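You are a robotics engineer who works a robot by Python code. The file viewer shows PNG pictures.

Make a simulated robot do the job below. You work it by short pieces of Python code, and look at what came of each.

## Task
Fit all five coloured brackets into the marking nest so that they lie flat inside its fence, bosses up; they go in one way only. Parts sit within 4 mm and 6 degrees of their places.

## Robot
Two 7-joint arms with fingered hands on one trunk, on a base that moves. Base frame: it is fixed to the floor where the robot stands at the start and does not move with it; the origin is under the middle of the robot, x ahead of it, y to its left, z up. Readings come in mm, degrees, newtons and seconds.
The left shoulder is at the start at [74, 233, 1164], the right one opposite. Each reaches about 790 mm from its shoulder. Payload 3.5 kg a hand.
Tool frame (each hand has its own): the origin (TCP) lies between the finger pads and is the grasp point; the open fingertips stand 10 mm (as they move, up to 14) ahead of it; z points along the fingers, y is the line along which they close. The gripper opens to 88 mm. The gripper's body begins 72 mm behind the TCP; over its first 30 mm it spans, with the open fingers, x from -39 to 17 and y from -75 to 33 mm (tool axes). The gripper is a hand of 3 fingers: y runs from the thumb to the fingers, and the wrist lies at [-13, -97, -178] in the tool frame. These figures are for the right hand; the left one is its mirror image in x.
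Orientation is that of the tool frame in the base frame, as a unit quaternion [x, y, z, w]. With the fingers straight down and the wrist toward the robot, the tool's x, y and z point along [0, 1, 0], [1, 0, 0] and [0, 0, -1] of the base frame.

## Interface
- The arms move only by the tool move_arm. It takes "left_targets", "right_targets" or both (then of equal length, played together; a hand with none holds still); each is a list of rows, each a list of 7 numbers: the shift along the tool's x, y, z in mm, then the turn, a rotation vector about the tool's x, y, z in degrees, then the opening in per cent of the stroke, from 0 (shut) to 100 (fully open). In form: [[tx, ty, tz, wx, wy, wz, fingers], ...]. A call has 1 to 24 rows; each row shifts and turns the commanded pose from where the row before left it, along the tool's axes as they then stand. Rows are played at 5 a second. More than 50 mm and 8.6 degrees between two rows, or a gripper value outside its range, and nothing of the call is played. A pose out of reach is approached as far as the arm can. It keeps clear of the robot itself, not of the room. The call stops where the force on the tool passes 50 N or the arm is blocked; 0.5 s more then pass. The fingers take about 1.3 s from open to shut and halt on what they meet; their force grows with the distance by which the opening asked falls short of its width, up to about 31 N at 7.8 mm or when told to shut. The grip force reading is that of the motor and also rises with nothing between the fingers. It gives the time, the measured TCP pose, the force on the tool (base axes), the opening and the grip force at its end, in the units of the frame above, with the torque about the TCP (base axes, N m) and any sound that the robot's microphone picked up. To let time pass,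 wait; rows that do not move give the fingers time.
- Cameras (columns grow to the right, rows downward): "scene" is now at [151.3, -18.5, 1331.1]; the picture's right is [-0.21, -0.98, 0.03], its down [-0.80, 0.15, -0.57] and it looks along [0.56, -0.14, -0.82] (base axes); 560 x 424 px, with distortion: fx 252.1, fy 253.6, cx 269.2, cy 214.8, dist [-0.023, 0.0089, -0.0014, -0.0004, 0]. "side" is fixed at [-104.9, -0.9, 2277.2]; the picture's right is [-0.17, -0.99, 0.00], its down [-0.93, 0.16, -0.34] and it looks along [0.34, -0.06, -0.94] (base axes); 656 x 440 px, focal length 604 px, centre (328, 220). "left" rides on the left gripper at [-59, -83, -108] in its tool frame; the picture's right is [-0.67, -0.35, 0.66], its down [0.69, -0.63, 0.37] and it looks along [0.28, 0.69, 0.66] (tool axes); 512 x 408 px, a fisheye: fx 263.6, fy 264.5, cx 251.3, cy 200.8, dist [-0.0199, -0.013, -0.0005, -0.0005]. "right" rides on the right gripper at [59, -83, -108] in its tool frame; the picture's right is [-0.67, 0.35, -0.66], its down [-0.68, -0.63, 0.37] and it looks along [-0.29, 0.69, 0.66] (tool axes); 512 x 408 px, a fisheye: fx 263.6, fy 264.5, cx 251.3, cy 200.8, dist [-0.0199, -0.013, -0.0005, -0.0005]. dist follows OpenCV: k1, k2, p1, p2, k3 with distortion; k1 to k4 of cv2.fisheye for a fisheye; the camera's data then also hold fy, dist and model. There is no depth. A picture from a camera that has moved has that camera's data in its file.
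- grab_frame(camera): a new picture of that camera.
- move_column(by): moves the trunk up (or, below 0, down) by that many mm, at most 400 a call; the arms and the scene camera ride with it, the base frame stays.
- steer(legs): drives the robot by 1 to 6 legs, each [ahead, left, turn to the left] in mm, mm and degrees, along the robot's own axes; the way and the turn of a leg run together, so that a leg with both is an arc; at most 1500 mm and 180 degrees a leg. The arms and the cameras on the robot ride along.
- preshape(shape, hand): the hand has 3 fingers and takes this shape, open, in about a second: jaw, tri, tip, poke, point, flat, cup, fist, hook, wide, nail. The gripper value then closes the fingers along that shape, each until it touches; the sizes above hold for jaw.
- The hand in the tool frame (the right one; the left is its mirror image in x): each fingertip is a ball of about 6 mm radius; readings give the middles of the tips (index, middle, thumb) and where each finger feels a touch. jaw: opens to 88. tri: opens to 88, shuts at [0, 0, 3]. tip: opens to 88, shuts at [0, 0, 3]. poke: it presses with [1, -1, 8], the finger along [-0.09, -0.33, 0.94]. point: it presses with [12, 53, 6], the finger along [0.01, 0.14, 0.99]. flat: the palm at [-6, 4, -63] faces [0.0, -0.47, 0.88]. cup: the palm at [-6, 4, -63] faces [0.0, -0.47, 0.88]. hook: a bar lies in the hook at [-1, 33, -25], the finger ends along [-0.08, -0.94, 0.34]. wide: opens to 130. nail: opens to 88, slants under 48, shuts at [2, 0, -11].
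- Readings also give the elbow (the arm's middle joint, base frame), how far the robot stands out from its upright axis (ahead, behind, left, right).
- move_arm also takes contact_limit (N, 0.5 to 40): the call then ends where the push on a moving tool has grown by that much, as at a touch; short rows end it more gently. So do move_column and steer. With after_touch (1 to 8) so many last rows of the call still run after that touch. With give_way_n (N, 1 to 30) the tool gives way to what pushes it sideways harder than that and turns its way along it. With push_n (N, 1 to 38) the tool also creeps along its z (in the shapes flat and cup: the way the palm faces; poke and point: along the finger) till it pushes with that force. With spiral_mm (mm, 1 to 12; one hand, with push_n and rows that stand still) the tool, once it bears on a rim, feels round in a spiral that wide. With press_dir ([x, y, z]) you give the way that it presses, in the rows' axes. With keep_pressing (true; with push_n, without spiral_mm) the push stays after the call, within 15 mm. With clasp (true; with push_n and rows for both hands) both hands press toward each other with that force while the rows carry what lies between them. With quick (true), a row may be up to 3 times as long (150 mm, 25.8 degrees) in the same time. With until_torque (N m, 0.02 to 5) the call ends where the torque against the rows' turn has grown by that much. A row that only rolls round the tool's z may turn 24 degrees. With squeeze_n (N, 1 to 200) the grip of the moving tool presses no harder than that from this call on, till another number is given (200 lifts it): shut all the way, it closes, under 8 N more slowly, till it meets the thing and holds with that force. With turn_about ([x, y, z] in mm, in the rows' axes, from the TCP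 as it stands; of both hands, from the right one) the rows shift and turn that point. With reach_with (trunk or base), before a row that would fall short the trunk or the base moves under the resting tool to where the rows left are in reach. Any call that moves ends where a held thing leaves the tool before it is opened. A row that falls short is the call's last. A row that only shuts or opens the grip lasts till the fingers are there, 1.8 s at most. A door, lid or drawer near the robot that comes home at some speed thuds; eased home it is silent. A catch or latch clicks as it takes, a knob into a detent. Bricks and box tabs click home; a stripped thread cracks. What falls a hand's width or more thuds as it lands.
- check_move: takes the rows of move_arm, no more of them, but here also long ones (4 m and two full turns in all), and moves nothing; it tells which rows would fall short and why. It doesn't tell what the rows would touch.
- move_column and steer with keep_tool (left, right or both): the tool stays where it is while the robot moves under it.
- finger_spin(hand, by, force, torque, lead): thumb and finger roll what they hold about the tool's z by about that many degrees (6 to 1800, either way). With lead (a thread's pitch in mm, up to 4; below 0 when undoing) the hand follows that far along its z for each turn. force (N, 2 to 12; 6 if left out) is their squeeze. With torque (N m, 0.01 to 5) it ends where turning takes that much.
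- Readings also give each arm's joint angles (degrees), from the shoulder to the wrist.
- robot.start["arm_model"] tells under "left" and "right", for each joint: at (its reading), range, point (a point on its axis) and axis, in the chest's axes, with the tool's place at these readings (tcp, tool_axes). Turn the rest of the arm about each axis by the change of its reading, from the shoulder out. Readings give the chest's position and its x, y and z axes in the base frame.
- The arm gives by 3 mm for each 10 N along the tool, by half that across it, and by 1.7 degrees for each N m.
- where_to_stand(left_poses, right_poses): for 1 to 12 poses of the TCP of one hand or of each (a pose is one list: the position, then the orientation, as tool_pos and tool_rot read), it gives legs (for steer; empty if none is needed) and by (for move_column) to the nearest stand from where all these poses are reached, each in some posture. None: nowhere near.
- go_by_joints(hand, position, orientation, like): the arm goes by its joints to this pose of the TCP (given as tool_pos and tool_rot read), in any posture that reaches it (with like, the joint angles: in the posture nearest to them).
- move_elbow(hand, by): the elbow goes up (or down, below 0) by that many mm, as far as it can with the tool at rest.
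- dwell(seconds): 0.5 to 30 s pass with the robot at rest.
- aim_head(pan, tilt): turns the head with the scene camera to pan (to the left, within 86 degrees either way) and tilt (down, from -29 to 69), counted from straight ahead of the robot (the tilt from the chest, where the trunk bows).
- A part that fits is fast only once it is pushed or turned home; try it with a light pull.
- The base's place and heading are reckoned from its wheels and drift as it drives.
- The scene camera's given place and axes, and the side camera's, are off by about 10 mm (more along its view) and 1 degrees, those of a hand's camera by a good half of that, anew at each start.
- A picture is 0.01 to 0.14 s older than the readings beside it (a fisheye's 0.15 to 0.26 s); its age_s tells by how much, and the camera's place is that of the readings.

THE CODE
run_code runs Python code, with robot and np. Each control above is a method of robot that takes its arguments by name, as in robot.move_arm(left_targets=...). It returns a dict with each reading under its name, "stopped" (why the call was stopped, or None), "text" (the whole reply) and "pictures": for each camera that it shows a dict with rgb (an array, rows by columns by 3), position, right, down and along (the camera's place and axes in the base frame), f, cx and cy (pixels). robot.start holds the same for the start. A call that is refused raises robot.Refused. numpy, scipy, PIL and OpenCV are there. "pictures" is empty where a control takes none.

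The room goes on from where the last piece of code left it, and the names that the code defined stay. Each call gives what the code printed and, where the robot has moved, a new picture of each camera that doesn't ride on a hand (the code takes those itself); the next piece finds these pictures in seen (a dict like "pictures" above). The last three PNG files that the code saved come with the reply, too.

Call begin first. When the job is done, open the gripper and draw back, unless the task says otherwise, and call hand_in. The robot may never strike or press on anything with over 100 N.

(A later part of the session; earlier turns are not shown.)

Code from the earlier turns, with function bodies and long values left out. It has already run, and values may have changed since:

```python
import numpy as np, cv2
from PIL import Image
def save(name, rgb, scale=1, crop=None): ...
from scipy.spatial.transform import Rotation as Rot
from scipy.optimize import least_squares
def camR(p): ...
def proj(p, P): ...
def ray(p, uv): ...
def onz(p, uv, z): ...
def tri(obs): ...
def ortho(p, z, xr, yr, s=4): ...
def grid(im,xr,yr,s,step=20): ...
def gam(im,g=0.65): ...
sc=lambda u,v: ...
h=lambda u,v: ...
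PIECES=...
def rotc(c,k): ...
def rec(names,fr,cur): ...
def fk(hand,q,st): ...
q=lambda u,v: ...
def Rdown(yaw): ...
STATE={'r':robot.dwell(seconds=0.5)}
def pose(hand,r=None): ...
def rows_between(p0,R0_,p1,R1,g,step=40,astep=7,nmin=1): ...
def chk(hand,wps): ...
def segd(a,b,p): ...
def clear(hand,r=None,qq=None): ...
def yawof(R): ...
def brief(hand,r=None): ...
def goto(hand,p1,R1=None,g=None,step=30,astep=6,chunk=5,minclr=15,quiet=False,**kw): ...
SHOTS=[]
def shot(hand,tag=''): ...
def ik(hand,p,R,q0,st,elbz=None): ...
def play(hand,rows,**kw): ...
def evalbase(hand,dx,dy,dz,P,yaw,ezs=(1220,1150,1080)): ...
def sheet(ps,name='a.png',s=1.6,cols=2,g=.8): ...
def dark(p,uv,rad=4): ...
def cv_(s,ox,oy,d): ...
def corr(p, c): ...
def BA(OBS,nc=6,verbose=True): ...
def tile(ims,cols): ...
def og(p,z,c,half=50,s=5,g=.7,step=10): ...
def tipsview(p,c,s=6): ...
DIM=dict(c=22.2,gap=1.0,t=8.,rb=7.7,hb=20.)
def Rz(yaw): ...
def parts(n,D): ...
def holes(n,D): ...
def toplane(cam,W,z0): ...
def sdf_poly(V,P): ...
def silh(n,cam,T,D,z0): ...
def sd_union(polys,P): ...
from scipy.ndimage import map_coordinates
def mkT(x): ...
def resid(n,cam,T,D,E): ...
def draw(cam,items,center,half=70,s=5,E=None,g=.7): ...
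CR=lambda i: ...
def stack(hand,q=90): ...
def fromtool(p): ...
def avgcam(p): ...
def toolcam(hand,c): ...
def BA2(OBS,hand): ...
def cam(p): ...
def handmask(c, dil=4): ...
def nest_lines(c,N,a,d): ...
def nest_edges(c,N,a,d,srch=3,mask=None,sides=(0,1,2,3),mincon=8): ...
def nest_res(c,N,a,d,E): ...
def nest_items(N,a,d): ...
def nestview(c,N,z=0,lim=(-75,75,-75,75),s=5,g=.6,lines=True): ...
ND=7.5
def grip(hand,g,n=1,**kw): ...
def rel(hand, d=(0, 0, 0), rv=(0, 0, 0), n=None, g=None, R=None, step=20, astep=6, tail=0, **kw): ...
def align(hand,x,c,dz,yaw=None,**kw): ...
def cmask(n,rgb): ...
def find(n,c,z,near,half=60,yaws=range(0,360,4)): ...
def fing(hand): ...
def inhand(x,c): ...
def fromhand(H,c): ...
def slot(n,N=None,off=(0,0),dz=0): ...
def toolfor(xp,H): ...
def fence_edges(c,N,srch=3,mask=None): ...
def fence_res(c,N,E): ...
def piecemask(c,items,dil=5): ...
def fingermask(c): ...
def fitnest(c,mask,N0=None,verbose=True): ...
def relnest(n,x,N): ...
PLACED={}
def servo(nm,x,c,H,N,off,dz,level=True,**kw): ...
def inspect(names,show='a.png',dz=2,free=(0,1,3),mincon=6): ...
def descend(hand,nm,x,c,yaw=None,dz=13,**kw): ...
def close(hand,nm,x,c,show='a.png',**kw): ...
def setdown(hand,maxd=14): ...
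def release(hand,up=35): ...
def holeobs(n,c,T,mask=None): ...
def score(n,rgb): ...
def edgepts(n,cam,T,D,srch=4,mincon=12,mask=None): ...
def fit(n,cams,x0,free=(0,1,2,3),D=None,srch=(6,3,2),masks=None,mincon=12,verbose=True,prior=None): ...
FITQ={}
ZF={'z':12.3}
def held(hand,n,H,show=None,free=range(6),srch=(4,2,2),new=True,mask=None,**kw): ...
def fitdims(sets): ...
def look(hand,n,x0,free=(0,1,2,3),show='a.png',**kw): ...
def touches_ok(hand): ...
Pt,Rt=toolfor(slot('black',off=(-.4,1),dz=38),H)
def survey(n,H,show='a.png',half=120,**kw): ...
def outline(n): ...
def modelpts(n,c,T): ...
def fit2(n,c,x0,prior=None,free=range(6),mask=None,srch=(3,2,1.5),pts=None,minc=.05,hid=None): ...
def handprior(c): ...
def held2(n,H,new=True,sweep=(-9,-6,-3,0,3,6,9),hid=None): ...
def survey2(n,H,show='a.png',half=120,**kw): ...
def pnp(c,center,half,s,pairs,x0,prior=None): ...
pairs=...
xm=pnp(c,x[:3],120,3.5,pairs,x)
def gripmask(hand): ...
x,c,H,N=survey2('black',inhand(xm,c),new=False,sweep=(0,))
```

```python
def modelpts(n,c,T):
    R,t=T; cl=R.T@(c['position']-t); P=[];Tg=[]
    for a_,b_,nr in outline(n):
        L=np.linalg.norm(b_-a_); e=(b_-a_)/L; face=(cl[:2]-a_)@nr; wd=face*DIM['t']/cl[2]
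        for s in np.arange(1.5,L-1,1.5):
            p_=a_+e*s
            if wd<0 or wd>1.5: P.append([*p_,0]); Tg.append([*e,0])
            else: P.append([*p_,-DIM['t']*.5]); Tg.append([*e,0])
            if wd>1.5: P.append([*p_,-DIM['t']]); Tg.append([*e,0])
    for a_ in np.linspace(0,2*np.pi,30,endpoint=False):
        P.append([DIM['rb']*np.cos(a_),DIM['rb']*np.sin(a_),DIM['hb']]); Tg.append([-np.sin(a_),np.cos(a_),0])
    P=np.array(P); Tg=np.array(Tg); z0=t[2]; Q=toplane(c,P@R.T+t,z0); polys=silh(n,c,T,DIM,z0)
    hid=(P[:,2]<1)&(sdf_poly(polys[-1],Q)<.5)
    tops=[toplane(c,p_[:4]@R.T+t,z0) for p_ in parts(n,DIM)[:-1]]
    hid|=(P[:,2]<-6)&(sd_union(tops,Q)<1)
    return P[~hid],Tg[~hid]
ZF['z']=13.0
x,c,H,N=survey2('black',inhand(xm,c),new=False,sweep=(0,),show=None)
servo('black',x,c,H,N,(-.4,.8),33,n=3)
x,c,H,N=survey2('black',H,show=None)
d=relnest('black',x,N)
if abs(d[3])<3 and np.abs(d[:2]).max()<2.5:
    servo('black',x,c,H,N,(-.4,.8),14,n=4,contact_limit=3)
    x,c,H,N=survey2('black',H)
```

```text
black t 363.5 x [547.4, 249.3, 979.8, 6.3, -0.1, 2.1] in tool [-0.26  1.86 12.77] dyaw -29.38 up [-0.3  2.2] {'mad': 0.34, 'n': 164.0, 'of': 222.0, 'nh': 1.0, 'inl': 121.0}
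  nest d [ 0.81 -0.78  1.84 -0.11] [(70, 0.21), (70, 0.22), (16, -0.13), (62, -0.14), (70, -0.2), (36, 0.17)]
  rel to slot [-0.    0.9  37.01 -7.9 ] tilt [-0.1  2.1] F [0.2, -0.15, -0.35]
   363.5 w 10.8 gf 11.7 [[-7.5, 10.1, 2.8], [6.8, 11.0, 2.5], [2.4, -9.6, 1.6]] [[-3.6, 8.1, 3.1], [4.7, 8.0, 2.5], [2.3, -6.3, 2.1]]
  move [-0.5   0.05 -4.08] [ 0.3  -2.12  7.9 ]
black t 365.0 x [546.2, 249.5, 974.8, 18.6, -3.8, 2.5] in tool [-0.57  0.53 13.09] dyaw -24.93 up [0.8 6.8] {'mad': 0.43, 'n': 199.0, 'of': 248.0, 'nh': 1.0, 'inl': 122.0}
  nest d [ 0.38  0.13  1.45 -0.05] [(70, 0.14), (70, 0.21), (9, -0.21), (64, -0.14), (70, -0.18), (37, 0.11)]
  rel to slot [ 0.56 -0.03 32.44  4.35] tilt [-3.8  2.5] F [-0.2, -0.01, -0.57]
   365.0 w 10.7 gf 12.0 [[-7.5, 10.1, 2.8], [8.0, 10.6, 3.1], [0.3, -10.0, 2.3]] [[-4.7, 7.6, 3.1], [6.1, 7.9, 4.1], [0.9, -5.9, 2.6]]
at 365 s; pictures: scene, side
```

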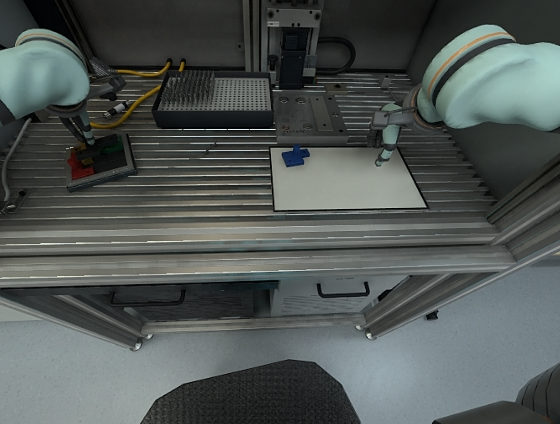

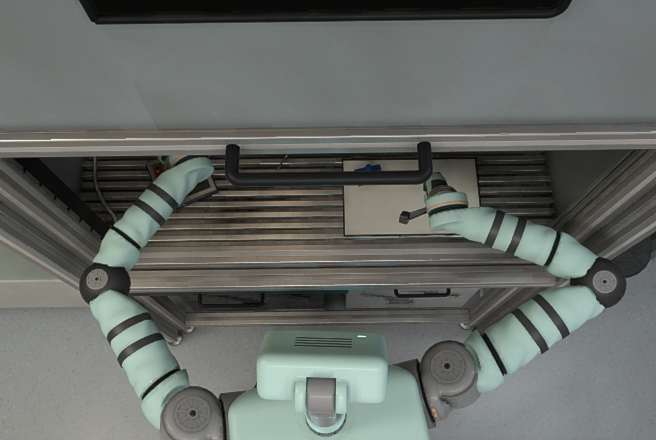

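```python
x,c,H,N=survey2('black',H,new=False,sweep=(-2,0,2))
```

```text
black t 365.0 x [546.2, 249.5, 974.8, 18.6, -3.8, 2.5] in tool [-0.57  0.53 13.1 ] dyaw -24.92 up [0.8 6.7] {'mad': 0.44, 'n': 198.0, 'of': 248.0, 'nh': 1.0, 'inl': 125.0}
  nest d [ 0.38  0.13  1.45 -0.05] [(70, 0.14), (70, 0.21), (9, -0.21), (64, -0.14), (70, -0.18), (37, 0.11)]
  rel to slot [ 0.56 -0.03 32.44  4.36] tilt [-3.8  2.5] F [-0.2, -0.01, -0.57]
   365.0 w 10.7 gf 12.0 [[-7.5, 10.1, 2.8], [8.0, 10.6, 3.1], [0.3, -10.0, 2.3]] [[-4.7, 7.6, 3.1], [6.1, 7.9, 4.1], [0.9, -5.9, 2.6]]
at 365 s; pictures: a.png
```

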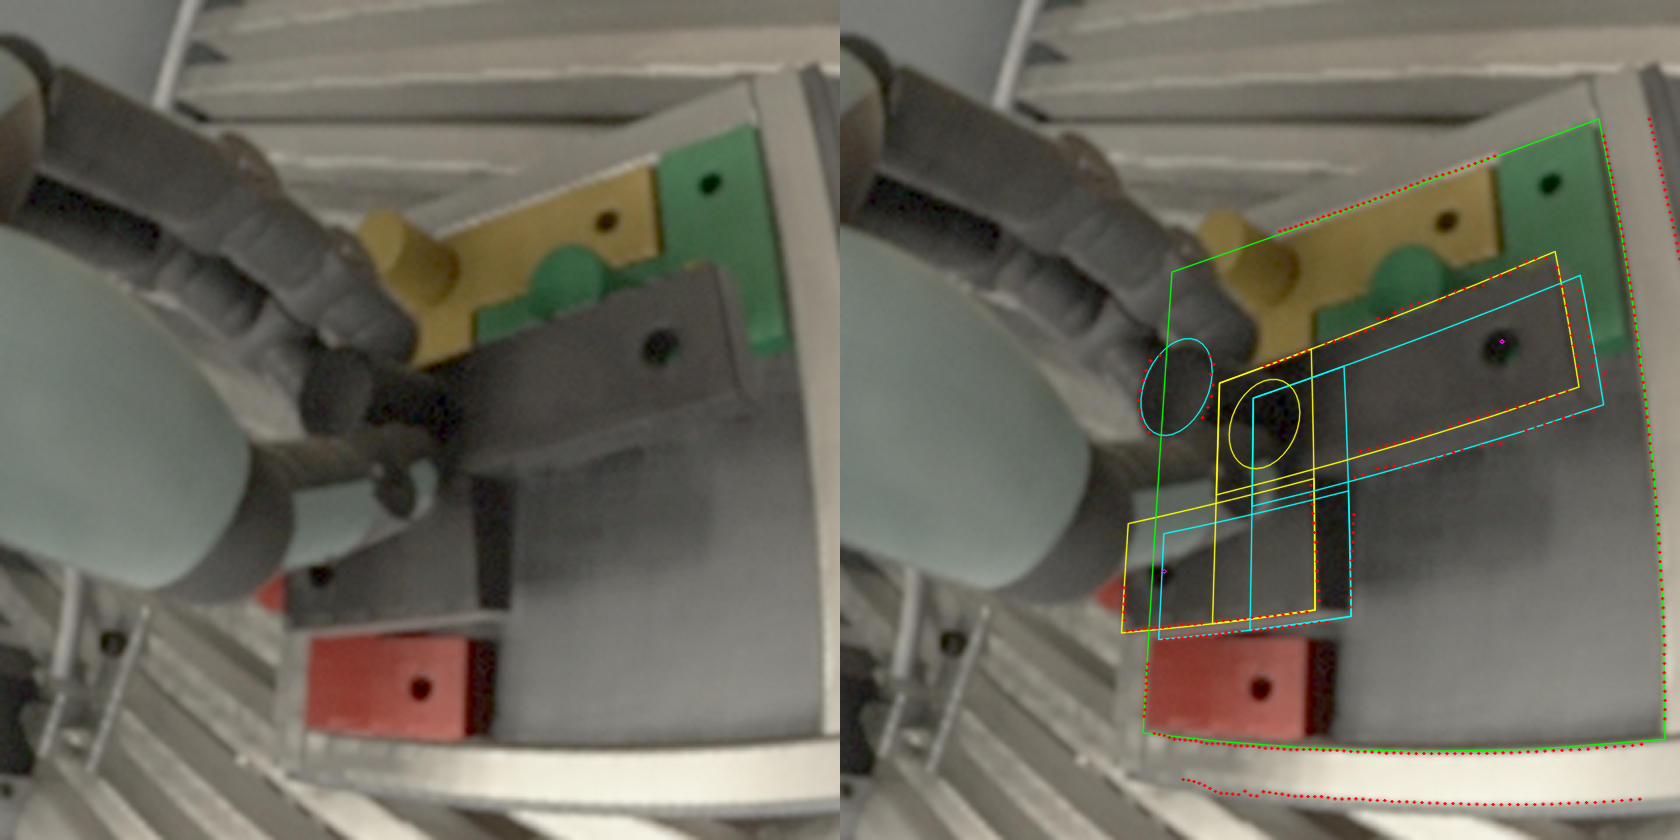

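```python
def handprior(c):
    def prior(y):
        Rh,th=inhand(y,c); g_=th+Rh[:,2]*(ZF['z']-3)
        return np.r_[(g_-[0,.5,3])/[1.5,1.5,.7],np.degrees(Rh[:2,2])/5]
    return prior
ZF['z']=13.2
x,c,H,N=survey2('black',H,new=False,sweep=(0,),show=None)
servo('black',x,c,H,N,(-.4,.8),24,n=3,contact_limit=3)
x,c,H,N=survey2('black',H,sweep=(-6,-3,0,3,6))
```

```text
black t 365.0 x [546.2, 249.7, 974.5, 18.7, -3.6, 2.5] in tool [-0.36  0.69 13.37] dyaw -24.81 up [0.6 6.6] {'mad': 0.49, 'n': 198.0, 'of': 248.0, 'nh': 1.0, 'inl': 129.0}
  nest d [ 0.38  0.13  1.45 -0.05] [(70, 0.14), (70, 0.21), (9, -0.21), (64, -0.14), (70, -0.18), (37, 0.11)]
  rel to slot [ 0.3   0.02 32.16  4.47] tilt [-3.6  2.5] F [-0.2, -0.01, -0.57]
   365.0 w 10.7 gf 12.0 [[-7.5, 10.1, 2.8], [8.0, 10.6, 3.1], [0.3, -10.0, 2.3]] [[-4.7, 7.6, 3.1], [6.1, 7.9, 4.1], [0.9, -5.9, 2.6]]
  move [-0.08  0.18 -8.29] [ 3.46 -2.59 -4.47]
black t 366.4 x [545.9, 250.4, 966.7, 15.6, 1.4, -0.4] in tool [-0.29  0.51 12.72] dyaw -23.80 up [-0.2  5.2] {'mad': 0.36, 'n': 177.0, 'of': 248.0, 'nh': 1.0, 'inl': 119.0}
  nest d [-0.26 -0.42  1.29 -0.08] [(70, 0.21), (70, 0.28), (13, 0.27), (55, -0.23), (70, -0.14), (5, 0.51)]
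  rel to slot [-0.79  0.69 24.55  1.43] tilt [ 1.4 -0.4] F [-0.08, 0.11, -0.6]
   366.4 w 10.7 gf 11.8 [[-7.5, 10.1, 2.8], [8.0, 10.6, 3.1], [0.3, -10.0, 2.3]] [[-4.5, 6.7, 2.5], [6.0, 7.6, 3.1], [1.6, -5.8, 2.0]]
at 366 s; pictures: scene, side, a.png
```

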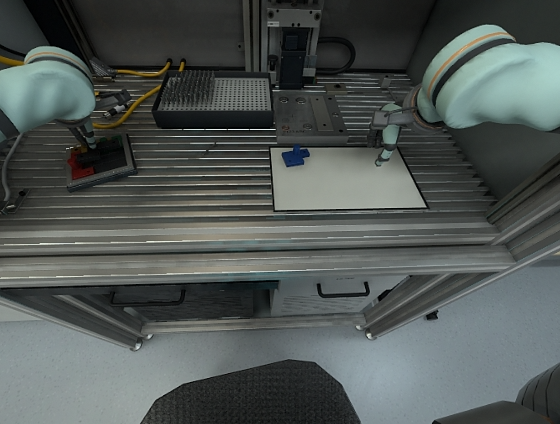

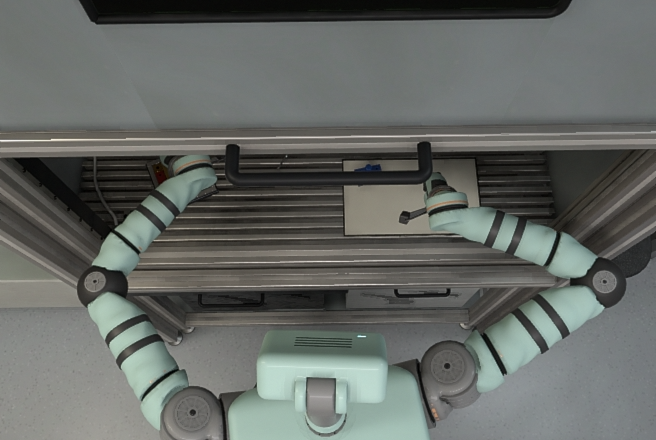

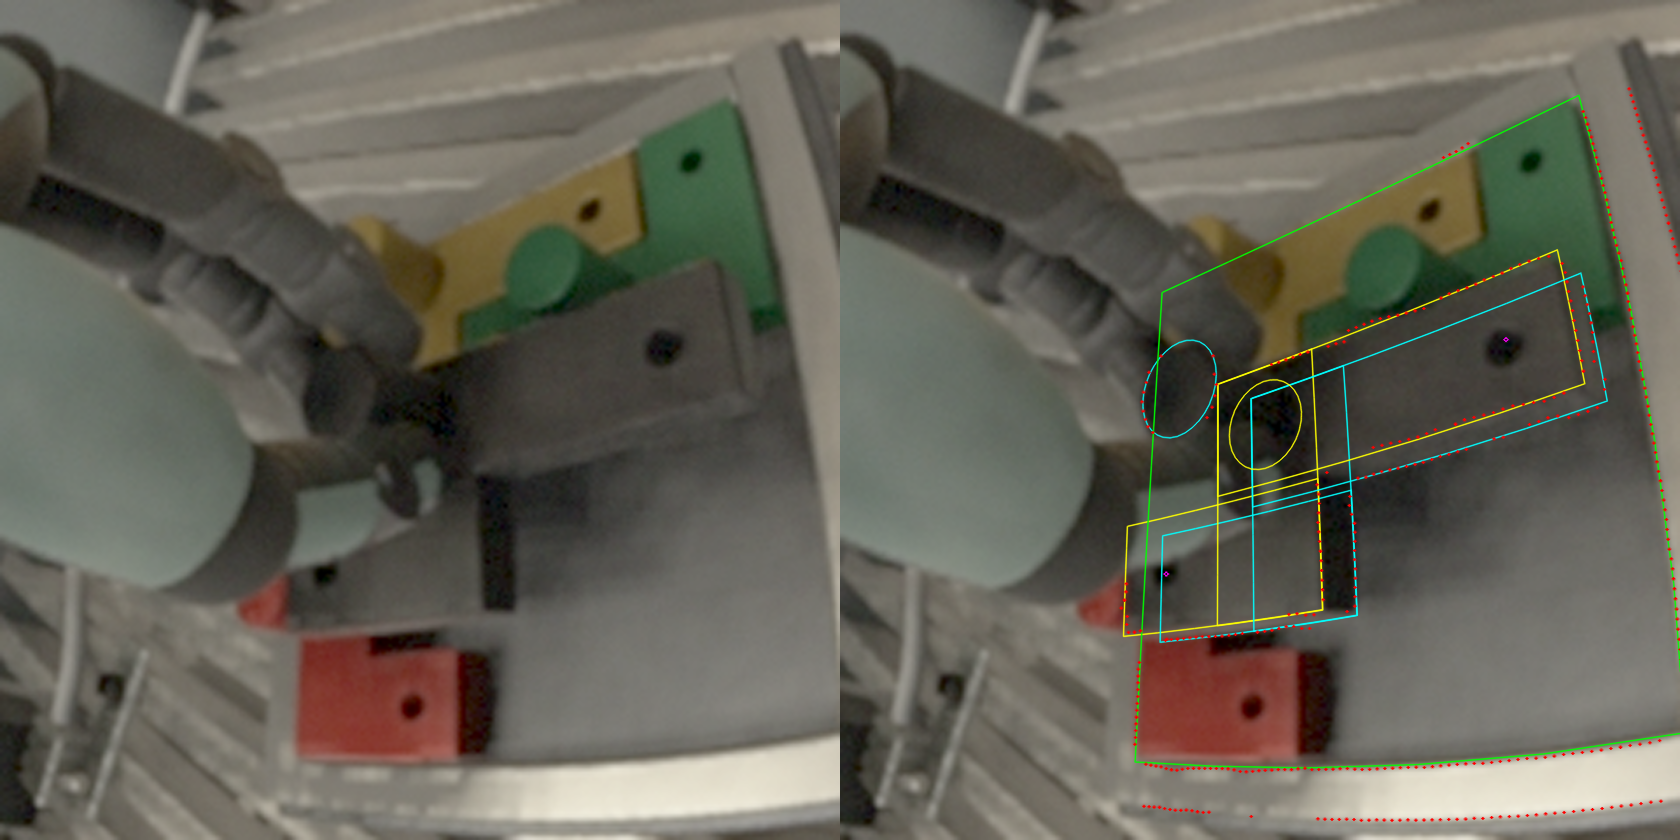

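```python
def holeobs(n,c,T,mask=None,tol=4.5):
    R,t=T; out=[]; g=cv2.GaussianBlur(c['rgb'].astype(np.float32).max(2),(0,0),0.8)
    for h_ in holes(n,DIM):
        W=R@h_+t; uv=proj(c,W)
        if not(10<uv[0]<502 and 10<uv[1]<398): continue
        ppm=c['f']/np.linalg.norm(W-c['position']); rad=int(round(2.4*ppm+1.5))
        g2=np.minimum(g,map_coordinates(cv2.medianBlur(g.astype(np.uint8),15).astype(np.float32),[[uv[1]],[uv[0]]],order=1)[0])
        q_=dark({'rgb':g2[...,None]},uv,rad)
        a=np.linspace(0,2*np.pi,16,endpoint=False); ring=map_coordinates(g,[q_[1]+(rad+.5)*np.sin(a),q_[0]+(rad+.5)*np.cos(a)],order=1)
        cen=map_coordinates(g,[[q_[1]],[q_[0]]],order=1)[0]; bg=np.median(ring)
        if np.linalg.norm(q_-uv)<tol and cen<.65*bg and ring.min()>.6*bg: out.append((h_,q_))
    return out
def fit3(n,c,x0,Q=None):
    # holes and boss top dominate, outline is secondary
    x,Q=fit2(n,c,x0,handprior(c),mask=gripmask('left'),srch=(2.5,))
    hs=holeobs(n,c,mkT(x)); pr=handprior(c); x1=x.copy()
    def f(y):
        R,t=mkT(y); e=[(proj(c,R@h_+t)-q_)/.35 for h_,q_ in hs]
        R1,t1=mkT(x1)
        for P_,sg in (((0,0,20),.6),((0,0,0),1.2)): e.append((proj(c,R@np.array(P_,float)+t)-proj(c,R1@np.array(P_,float)+t1))/sg)
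        e.append(pr(y)); e.append((y[3:]-x1[3:])/[2,2,2]); return np.concatenate(e)
    s=least_squares(f,x); return s.x,Q,len(hs)
pairs=[((54.25,10.25,0),(718,259)),((54.25,-10.25,0),(741,398)),((44,0,0),(663,347)),((44,0,0),(663,347)),((-22,-22,0),(324,574)),((-22,-22,0),(324,574)),((10.25,-32.25,0),(485,610)),((10.25,-32.25,-8.9),(516,615)),((-32.25,-32.25,0),(287,630)),((0,0,20),(339,389))]
xm=pnp(c,x[:3],120,3.5,pairs,x); print(np.round(xm,1),np.round(inhand(xm,c)[1],1),np.round(relnest('black',xm,N),2))
x3,Q,nh=fit3('black',c,xm); print(nh,np.round(x3,1),np.round(inhand(x3,c)[1],1),np.round(relnest('black',x3,N),2))
Image.fromarray(np.hstack([draw(c,[('black',mkT(v))],x[:3],120,3.5,g=.5) for v in (xm,x3)])).save('a.png')
```

```text
[[-0.5, 0.1], [0.3, -1.0], [0.4, 0.2], [0.4, 0.2], [0.6, -0.8], [0.6, -0.8], [-0.9, 0.2], [-0.2, -0.1], [-0.8, 0.6], [0.0, 1.2]] (148, 142)
[546.  251.6 965.7  14.6   2.6  -2. ] [ 0.5  1.2 13.9] [-1.88  1.08 23.5   0.35]
2 [545.3 250.9 966.2  14.9   1.1  -0.2] [ 0.5  0.3 13.2] [-1.42  0.24 24.05  0.71]
at 366 s; pictures: a.png
```

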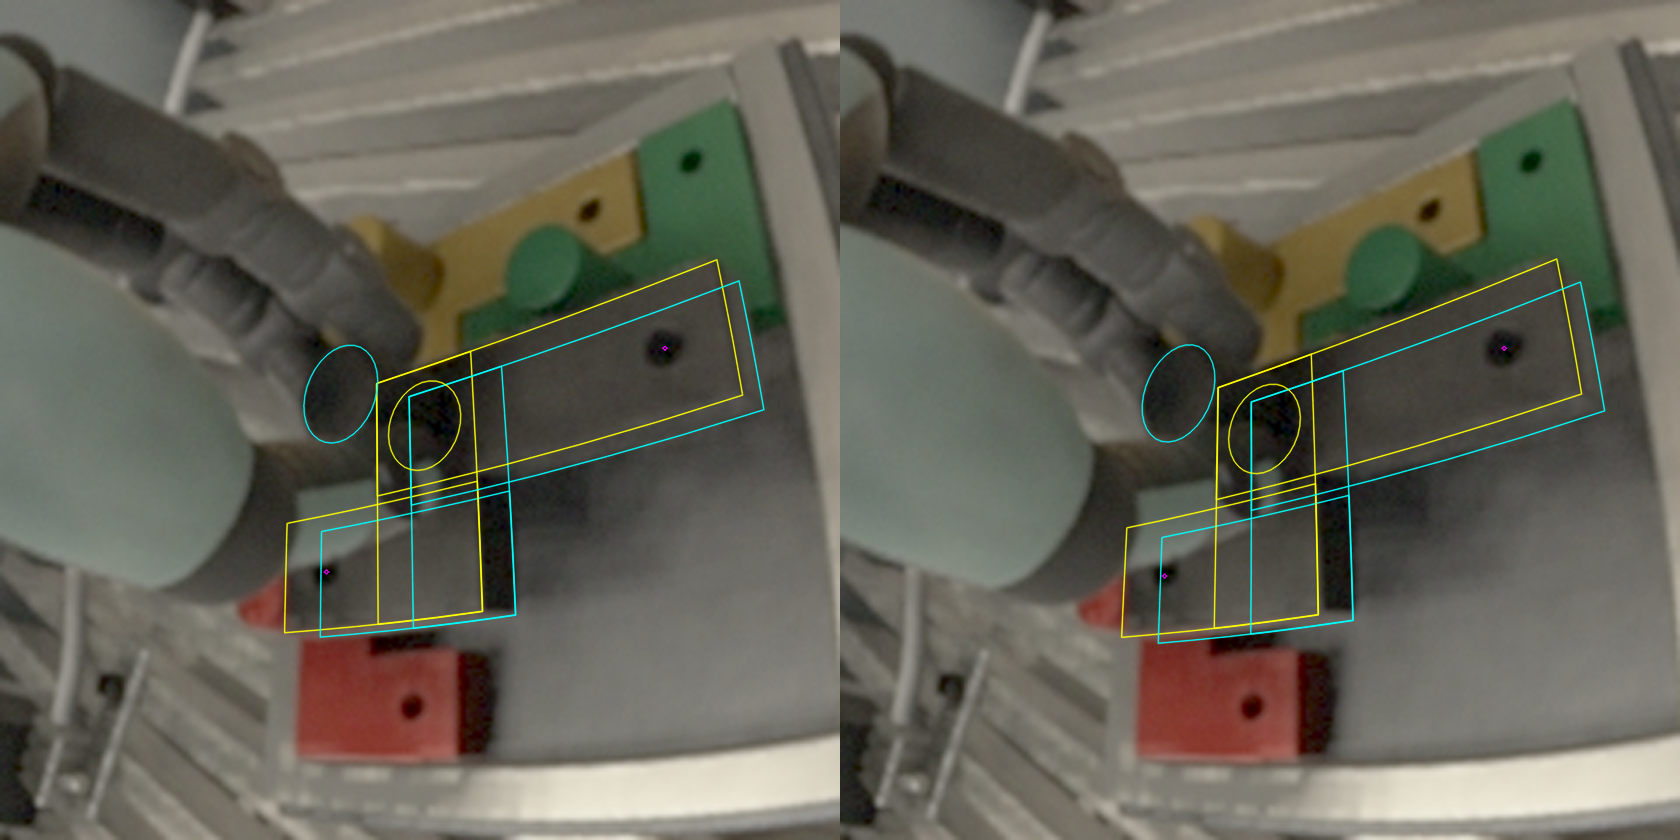

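```python
def survey3(n,H,show='a.png',half=120,**kw):
    x,c,H,Q=held2(n,H,**kw); x,Q,nh=fit3(n,c,x); H=inhand(x,c); items=[(n,mkT(x))]
    N,E=fitnest(c,handmask(c,8)|gripmask('left')|piecemask(c,items))
    d=relnest(n,x,N); print('  holes',nh,'in tool',np.round(H[1],1),'rel to slot',np.round(d,2),'tilt',np.round(x[4:],1),'F',STATE['r'].get('left_mean force')); fing('left')
    if show: Image.fromarray(np.hstack([draw(c,[],x[:3],half,420/half,g=.5),draw(c,items+nest_items(N,55.4,ND)[:1],x[:3],half,420/half,E[:,1:3],g=.5)])).save(show)
    return x,c,H,N
x=(x3+xm)/2; x[4:]=x3[4:]; H=inhand(x,c)
servo('black',x,c,H,N,(-.4,.9),13.5,n=4,contact_limit=3)
x,c,H,N=survey3('black',H,sweep=(-6,-3,0,3,6))
```

```text
move [  0.57  -0.89 -10.23] [-1.08  0.2  -0.53]
black t 368.1 x [546.6, 249.7, 956.3, 14.7, 1.3, -3.2] in tool [ 0.17  0.44 12.42] dyaw -24.33 up [0.7 2.5] {'mad': 0.32, 'n': 178.0, 'of': 248.0, 'nh': 2.0, 'inl': 118.0}
  nest d [-0.22 -0.08  0.88 -0.15] [(70, 0.24), (51, 0.32), (22, 0.28), (60, -0.23), (70, -0.11), (1, 0.59)]
  holes 2 in tool [ 0.7  0.6 12.8] rel to slot [-0.18  1.04 14.15  0.32] tilt [ 2.2 -4.3] F [-0.01, -0.38, -0.85]
   368.1 w 10.7 gf 11.9 [[-7.5, 10.1, 2.8], [8.0, 10.6, 3.1], [0.3, -10.0, 2.3]] [[-5.0, 7.7, 2.8], [6.4, 8.2, 3.2], [0.5, -5.9, 2.0]]
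at 368 s; pictures: scene, side, a.png
```

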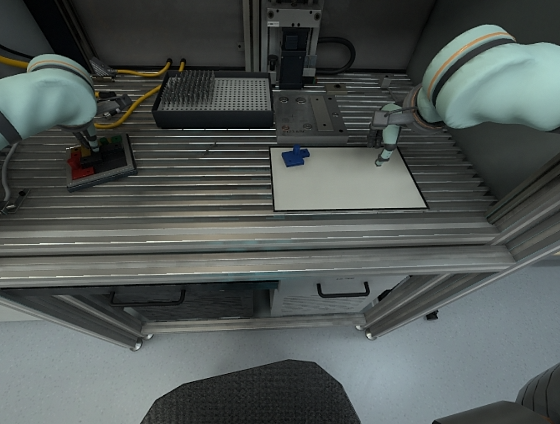

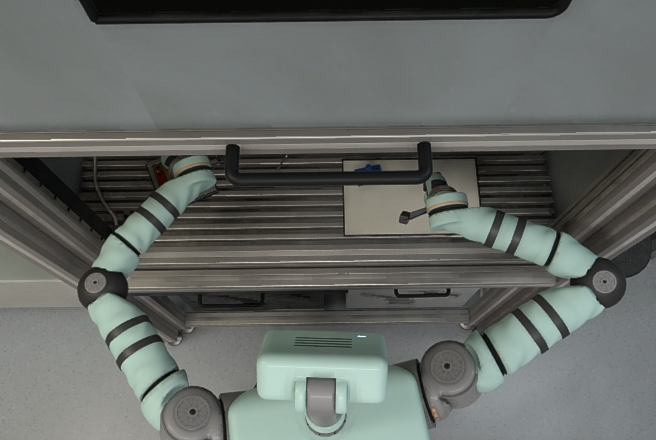

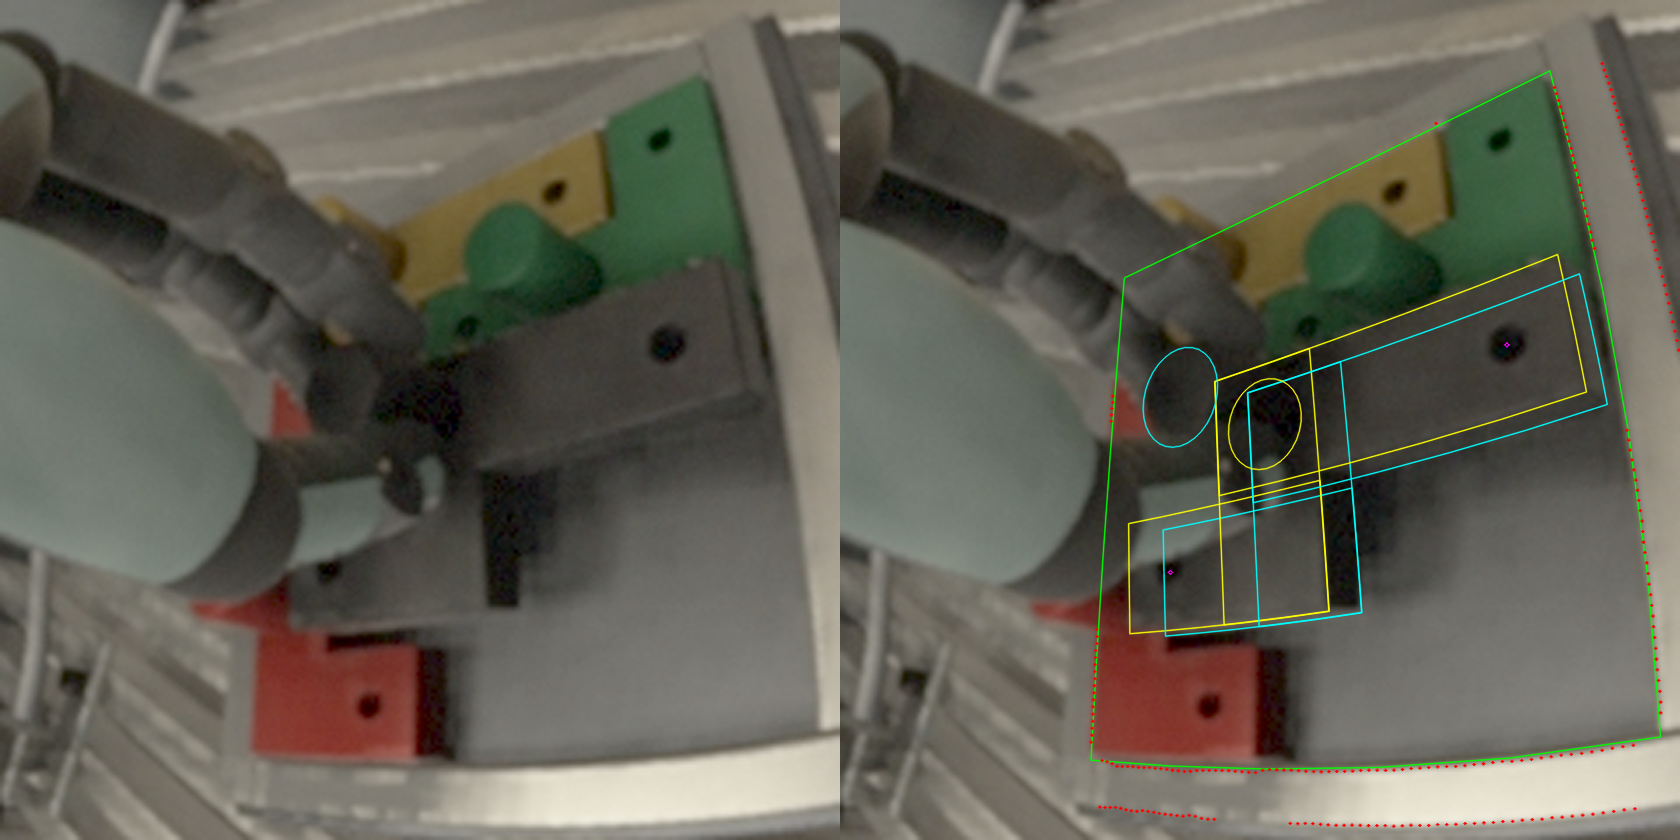

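```python
xt=slot('black',N,(-.5,.9),12.5); xt=np.r_[xt,x[4]*.35,x[5]*.35]
Pt,Rt=toolfor(xt,H); rv=np.degrees(Rot.from_matrix(Rt@c['tR'].T).as_rotvec()); print(Pt-c['tp'],rv)
rel('left',Pt-c['tp'],rv,R=c['tR'],n=2)
x,c,H,N=survey3('black',H,sweep=(-6,-3,0,3,6),show=None)
d=relnest('black',x,N)
if abs(d[3])<1.3 and abs(d[0]+.5)<1.2 and abs(d[1]-.9)<1.2:
    nR=mkT(N)[0]
    r=rel('left',nR@[(-.5-d[0])*.8,(.9-d[1])*.8,0]+[0,0,-(d[2]+2)],n=10,contact_limit=3); brief('left')
x,c,H,N=survey3('black',H,sweep=(-6,-3,0,3,6))
```

```text
[ 0.40383802  0.59472204 -1.57488298] [-1.40780991  2.82900672 -0.32020139]
black t 369.3 x [545.5, 249.3, 954.7, 14.0, -0.5, -0.1] in tool [-0.28 -0.25 11.94] dyaw -24.55 up [0.6 2.9] {'mad': 0.3, 'n': 161.0, 'of': 222.0, 'nh': 2.0, 'inl': 112.0}
  nest d [ 0.06  0.12 -0.03 -0.07] [(70, 0.19), (51, 0.33), (21, 0.15), (63, -0.24), (70, -0.13), (7, 0.48)]
  holes 2 in tool [ 0.4  0.4 13. ] rel to slot [-0.31 -0.01 12.76 -0.15] tilt [-0.7  0.3] F [0.08, 0.31, -0.57]
   369.3 w 10.7 gf 12.1 [[-7.5, 10.1, 2.8], [8.0, 10.6, 3.1], [0.3, -10.0, 2.3]] [[-4.2, 7.4, 3.2], [6.0, 8.6, 3.5], [0.3, -6.2, 2.6]]
    ["stopped in row 10 (left hand): the force on the tool changed by as much as was asked; the commanded pose now lies on the row's line, as far along as the tool got"]
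left t 372.2 p [547.7 249.5 956. ] yaw 38.6 z [ 0.033  0.033 -0.999] F [-0.4, -0.7, 0.0] w 10.8 gf 11.6 elb [231.6, 375.1, 1146.5] clr 72 stop stopped in row 10 (left hand): the force on the tool changed by as much as was asked; the commanded pose now lies on the row's line, as far along as the tool got
black t 372.7 x [547.3, 251.6, 942.9, 15.0, -0.0, -0.1] in tool [ 0.96  0.63 13.06] dyaw -23.60 up [0.3 2.5] {'mad': 0.27, 'n': 166.0, 'of': 222.0, 'nh': 2.0, 'inl': 113.0}
  nest d [ 0.62  0.09  1.91 -0.1 ] [(70, 0.16), (51, 0.34), (16, 0.4), (60, -0.28), (70, -0.1), (1, 0.61)]
  holes 2 in tool [ 0.6  0.8 12.8] rel to slot [-1.    1.61  0.29  0.42] tilt [ 0.5 -0.7] F [0.21, 0.45, -0.1]
   372.7 w 10.8 gf 11.8 [[-6.5, 10.6, 2.8], [8.0, 10.6, 3.1], [-0.1, -10.6, 2.1]] [[-4.8, 8.8, 2.7], [6.5, 8.0, 2.5], [0.7, -5.5, 1.9]]
at 373 s; pictures: scene, side, a.png
```

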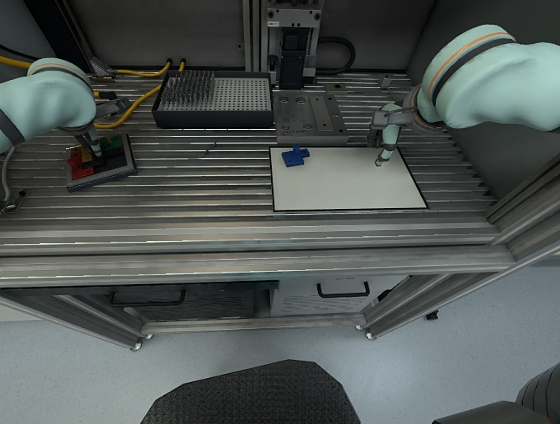

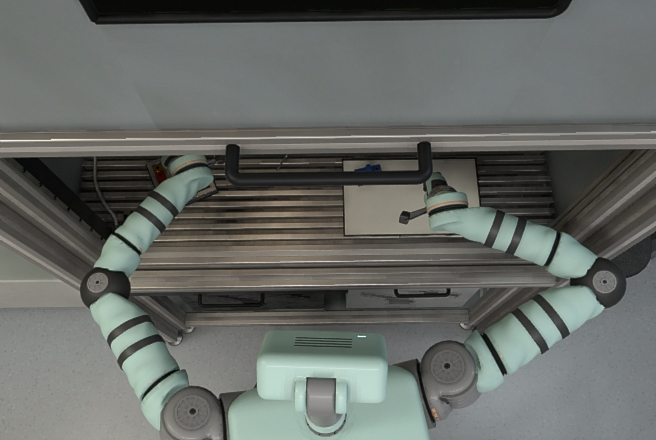

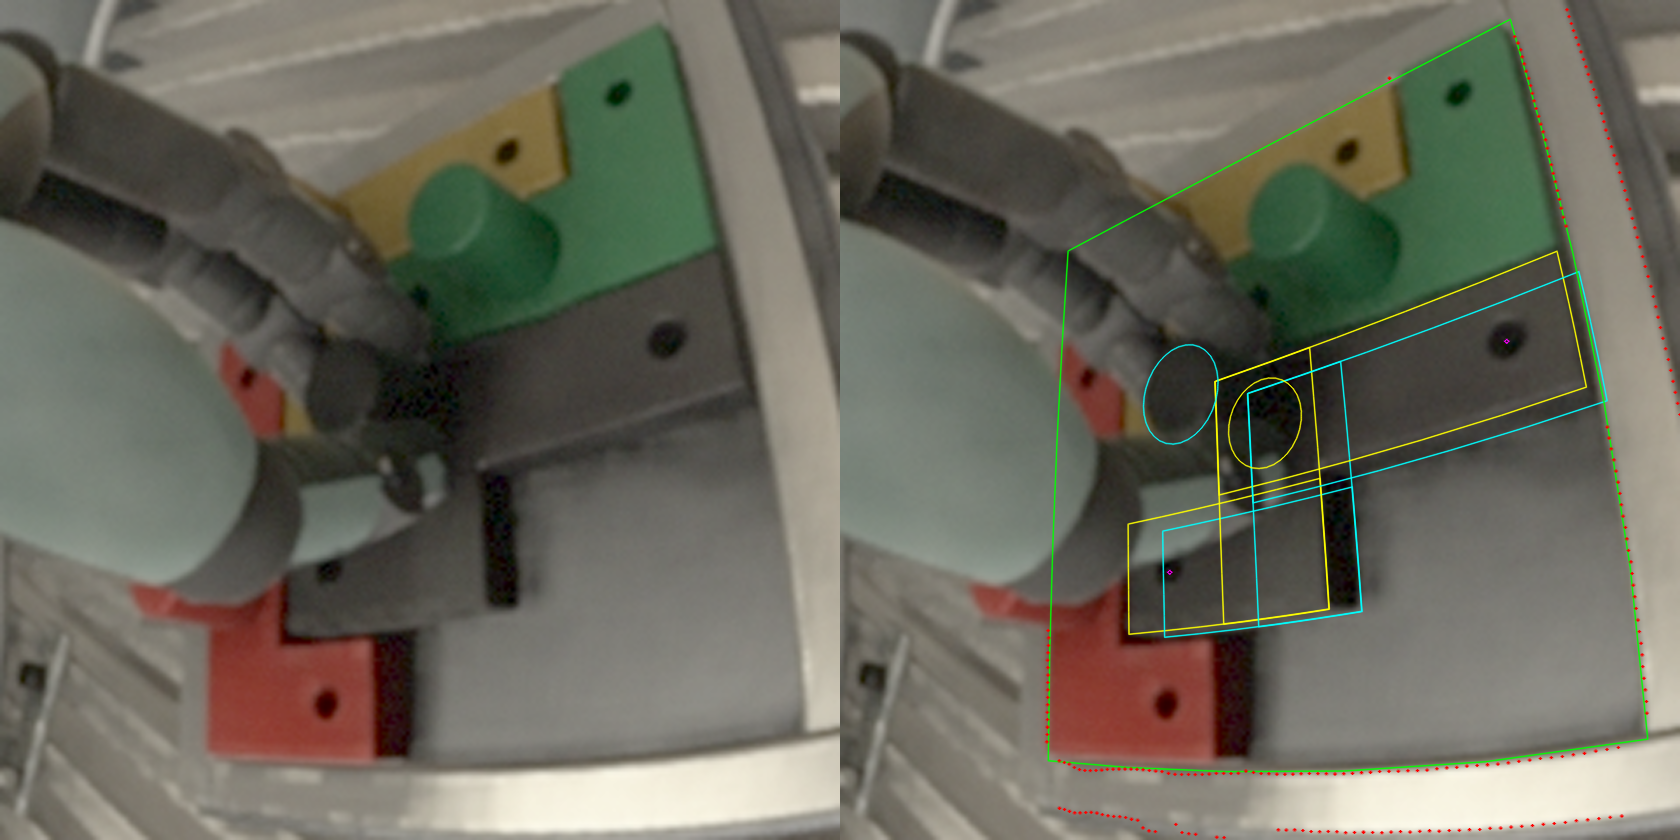

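```python
nR=mkT(N)[0]
rel('left',nR@[-1.0,1.2,0]+[0,0,.3],n=3,contact_limit=2.5); brief('left')
grip('left',22,squeeze_n=12); grip('left',30); fing('left'); rel('left',(0,0,32),n=4,contact_limit=4); brief('left')
PLACED['black']=True
goto('left',(535,285,1010),25)
c,N,o=inspect(['red','yellow','green'],dz=1.2,mincon=10)
```

```text
left t 373.4 p [546.  251.4 954.8] yaw 38.6 z [ 0.033  0.031 -0.999] F [0.0, 0.5, -0.5] w 10.8 gf 12.3 elb [231.6, 377.2, 1147.9] clr 71 stop None
   375.4 w 25.5 gf 0.1 [[-6.7, 17.7, 3.2], [7.2, 19.2, 4.0], [-0.1, -20.5, 1.8]] None
left t 377.1 p [547.2 250.9 986.7] yaw 38.6 z [ 0.033  0.031 -0.999] F [-1.0, -0.1, 0.5] w 25.6 gf 0.1 elb [232.4, 377.2, 1161.2] clr 71 stop None
left t 378.1 p [ 535.4  286.3 1011.1] yaw 24.9 z [-0.004  0.005 -1.   ] F [0.7, 0.0, 0.7] w 25.6 gf 0.2 elb [202.0, 418.2, 1167.3] clr 44 stop None
  nest d [-0.2   0.9   2.05 -0.1 ] [(70, 0.15), (70, 0.29), (40, -0.22), (70, -0.11), (70, -0.25), (28, 0.34)]
red [-0.41 -1.11  1.2  -0.36] 174 []
yellow [-0.39  0.75  1.2  -0.92] 141 []
green [ 1.06  5.18  1.2  -0.55] 122 []
at 379 s; pictures: scene, side, a.png
```

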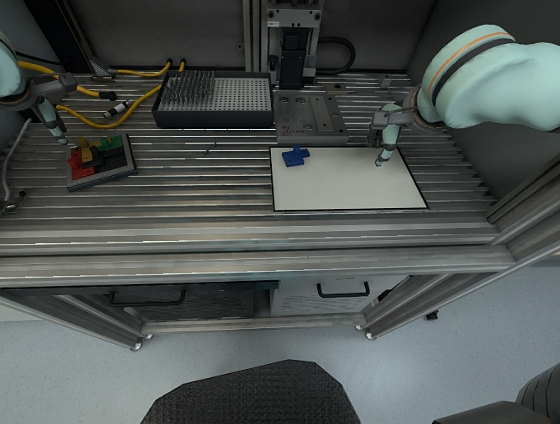

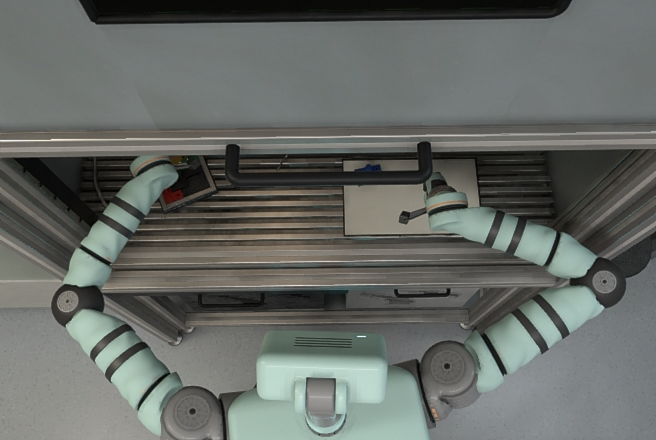

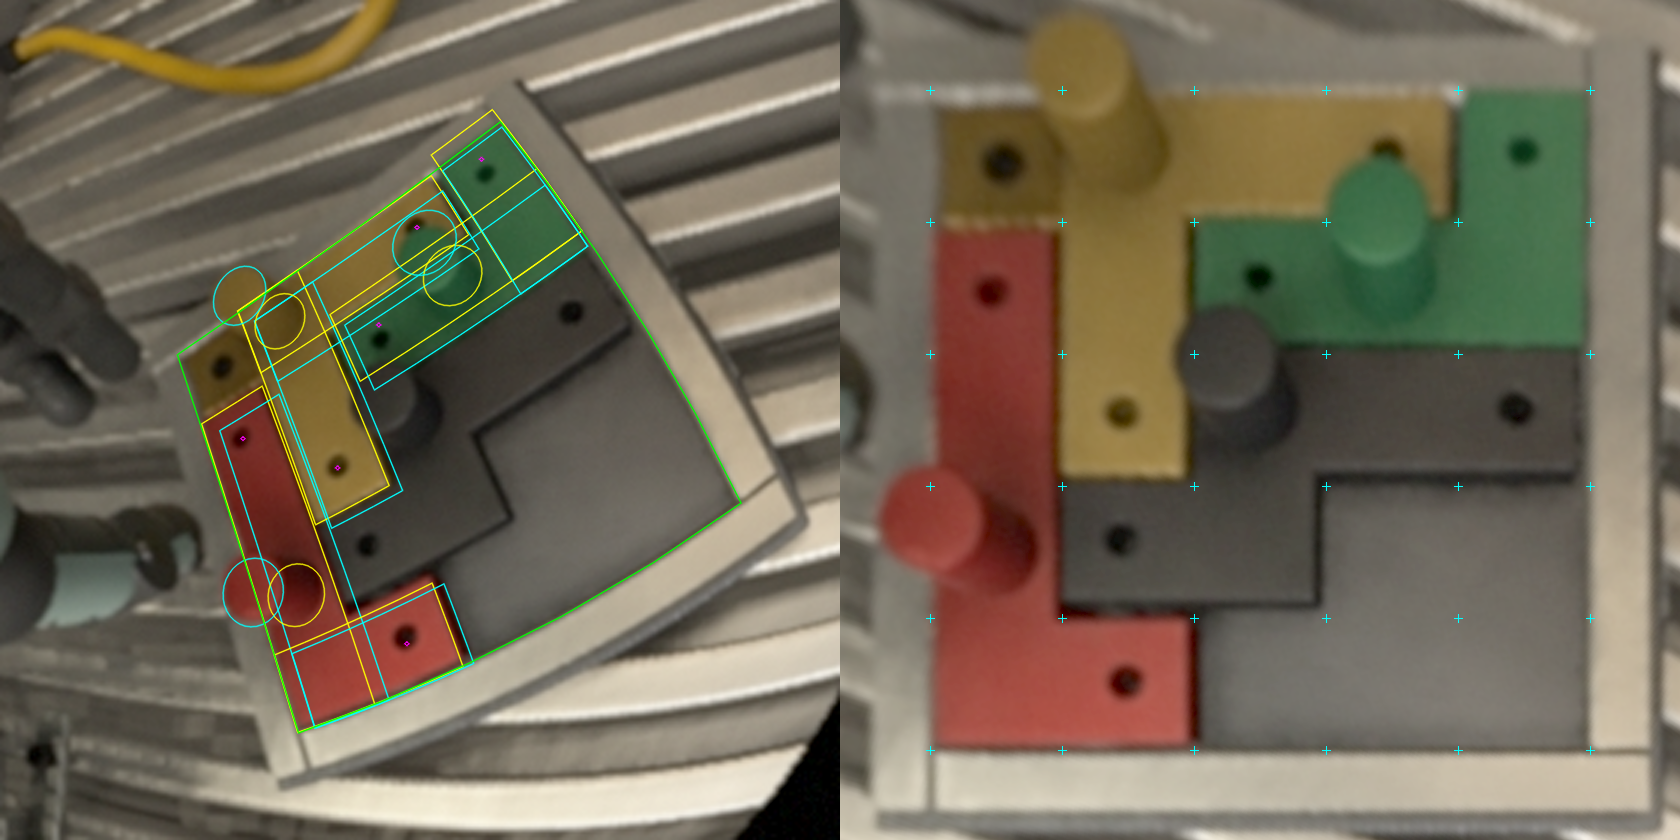

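```python
goto('left',(505,290,1040),15)
print(chk('right',[((487,-196,1000),Rdown(-60)),((487,-196,948),Rdown(-60)),((455,-115,975),Rdown(0)),((425,-35,975),Rdown(60)),((425,-35,942),Rdown(60))])['text'])
goto('right',(430,-230,1020),-40,chunk=3)
goto('right',(487,-196,1000),-60,chunk=3); grip('right',38)
x,c=look('right','blue',[486.9,-196,935,3.7],srch=(8,4,2),free=(0,1,3),show=None)
x,c=descend('right','blue',x,c,free=(0,1,3))
Image.fromarray(draw(c,[('blue',mkT(x))],x[:3],102,4)).save('a.png')
```

```text
left t 379.5 p [ 504.2  289.8 1040.1] yaw 14.7 z [ 0.009 -0.002 -1.   ] F [0.3, 0.0, 0.1] w 25.8 gf 0.1 elb [172.8, 450.4, 1181.5] clr 45 stop None
every row is in reach
right fingertips at the last pose, as now bent (base frame): [[431.0, -11.0, 938.0], [443.0, -18.0, 938.0], [414.0, -55.0, 939.0]]
right t 381.3 p [ 431.9 -227.8 1019.8] yaw -40.2 z [ 0.003 -0.003 -1.   ] F [0.6, 0.3, 0.3] w 35.1 gf 0.0 elb [195.5, -420.7, 1220.1] clr 80 stop None
right t 383.0 p [ 485.  -196.3  999.8] yaw -59.9 z [-0.002 -0.001 -1.   ] F [1.3, 0.6, 0.6] w 35.1 gf 0.1 elb [243.7, -343.4, 1215.7] clr 151 stop None
blue [ 485.23 -196.03  935.      3.75] n 206 holes 2 mad 0.11 bias -0.19
  tool [ 485.5 -196.8  999.6] yaw -59.8 z [-0.003 -0.    -1.   ]  boss foot in tool [ 0.3 -0.7 64.6]
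  move [ -0.3   0.7 -31.6] [ 0.03 -0.15 -0.  ]
blue [ 485.98 -195.94  935.      3.91] n 182 holes 1 mad 0.13 bias -0.13
  tool [ 484.9 -195.7  968.9] yaw -59.8 z [-0.002 -0.    -1.   ]  boss foot in tool [ 0.8  0.7 33.9]
  move [  1.   -0.2 -20.9] [ 0.   -0.12 -0.  ]
right t 386.7 p [ 487.4 -195.4  945.8] yaw -59.9 z [-0.002 -0.001 -1.   ] F [-0.1, -0.2, 0.4] w 35.1 gf 0.1 elb [250.8, -335.9, 1187.7] clr 153 stop None
blue [ 486.56 -195.28  935.      3.23] n 166 holes 0 mad 0.14 bias -0.27
  tool [ 487.3 -195.1  947. ] yaw -59.8 z [-0.002 -0.001 -1.   ]  boss foot in tool [-0.7 -0.3 12. ]
at 387 s; pictures: scene, side, a.png
```

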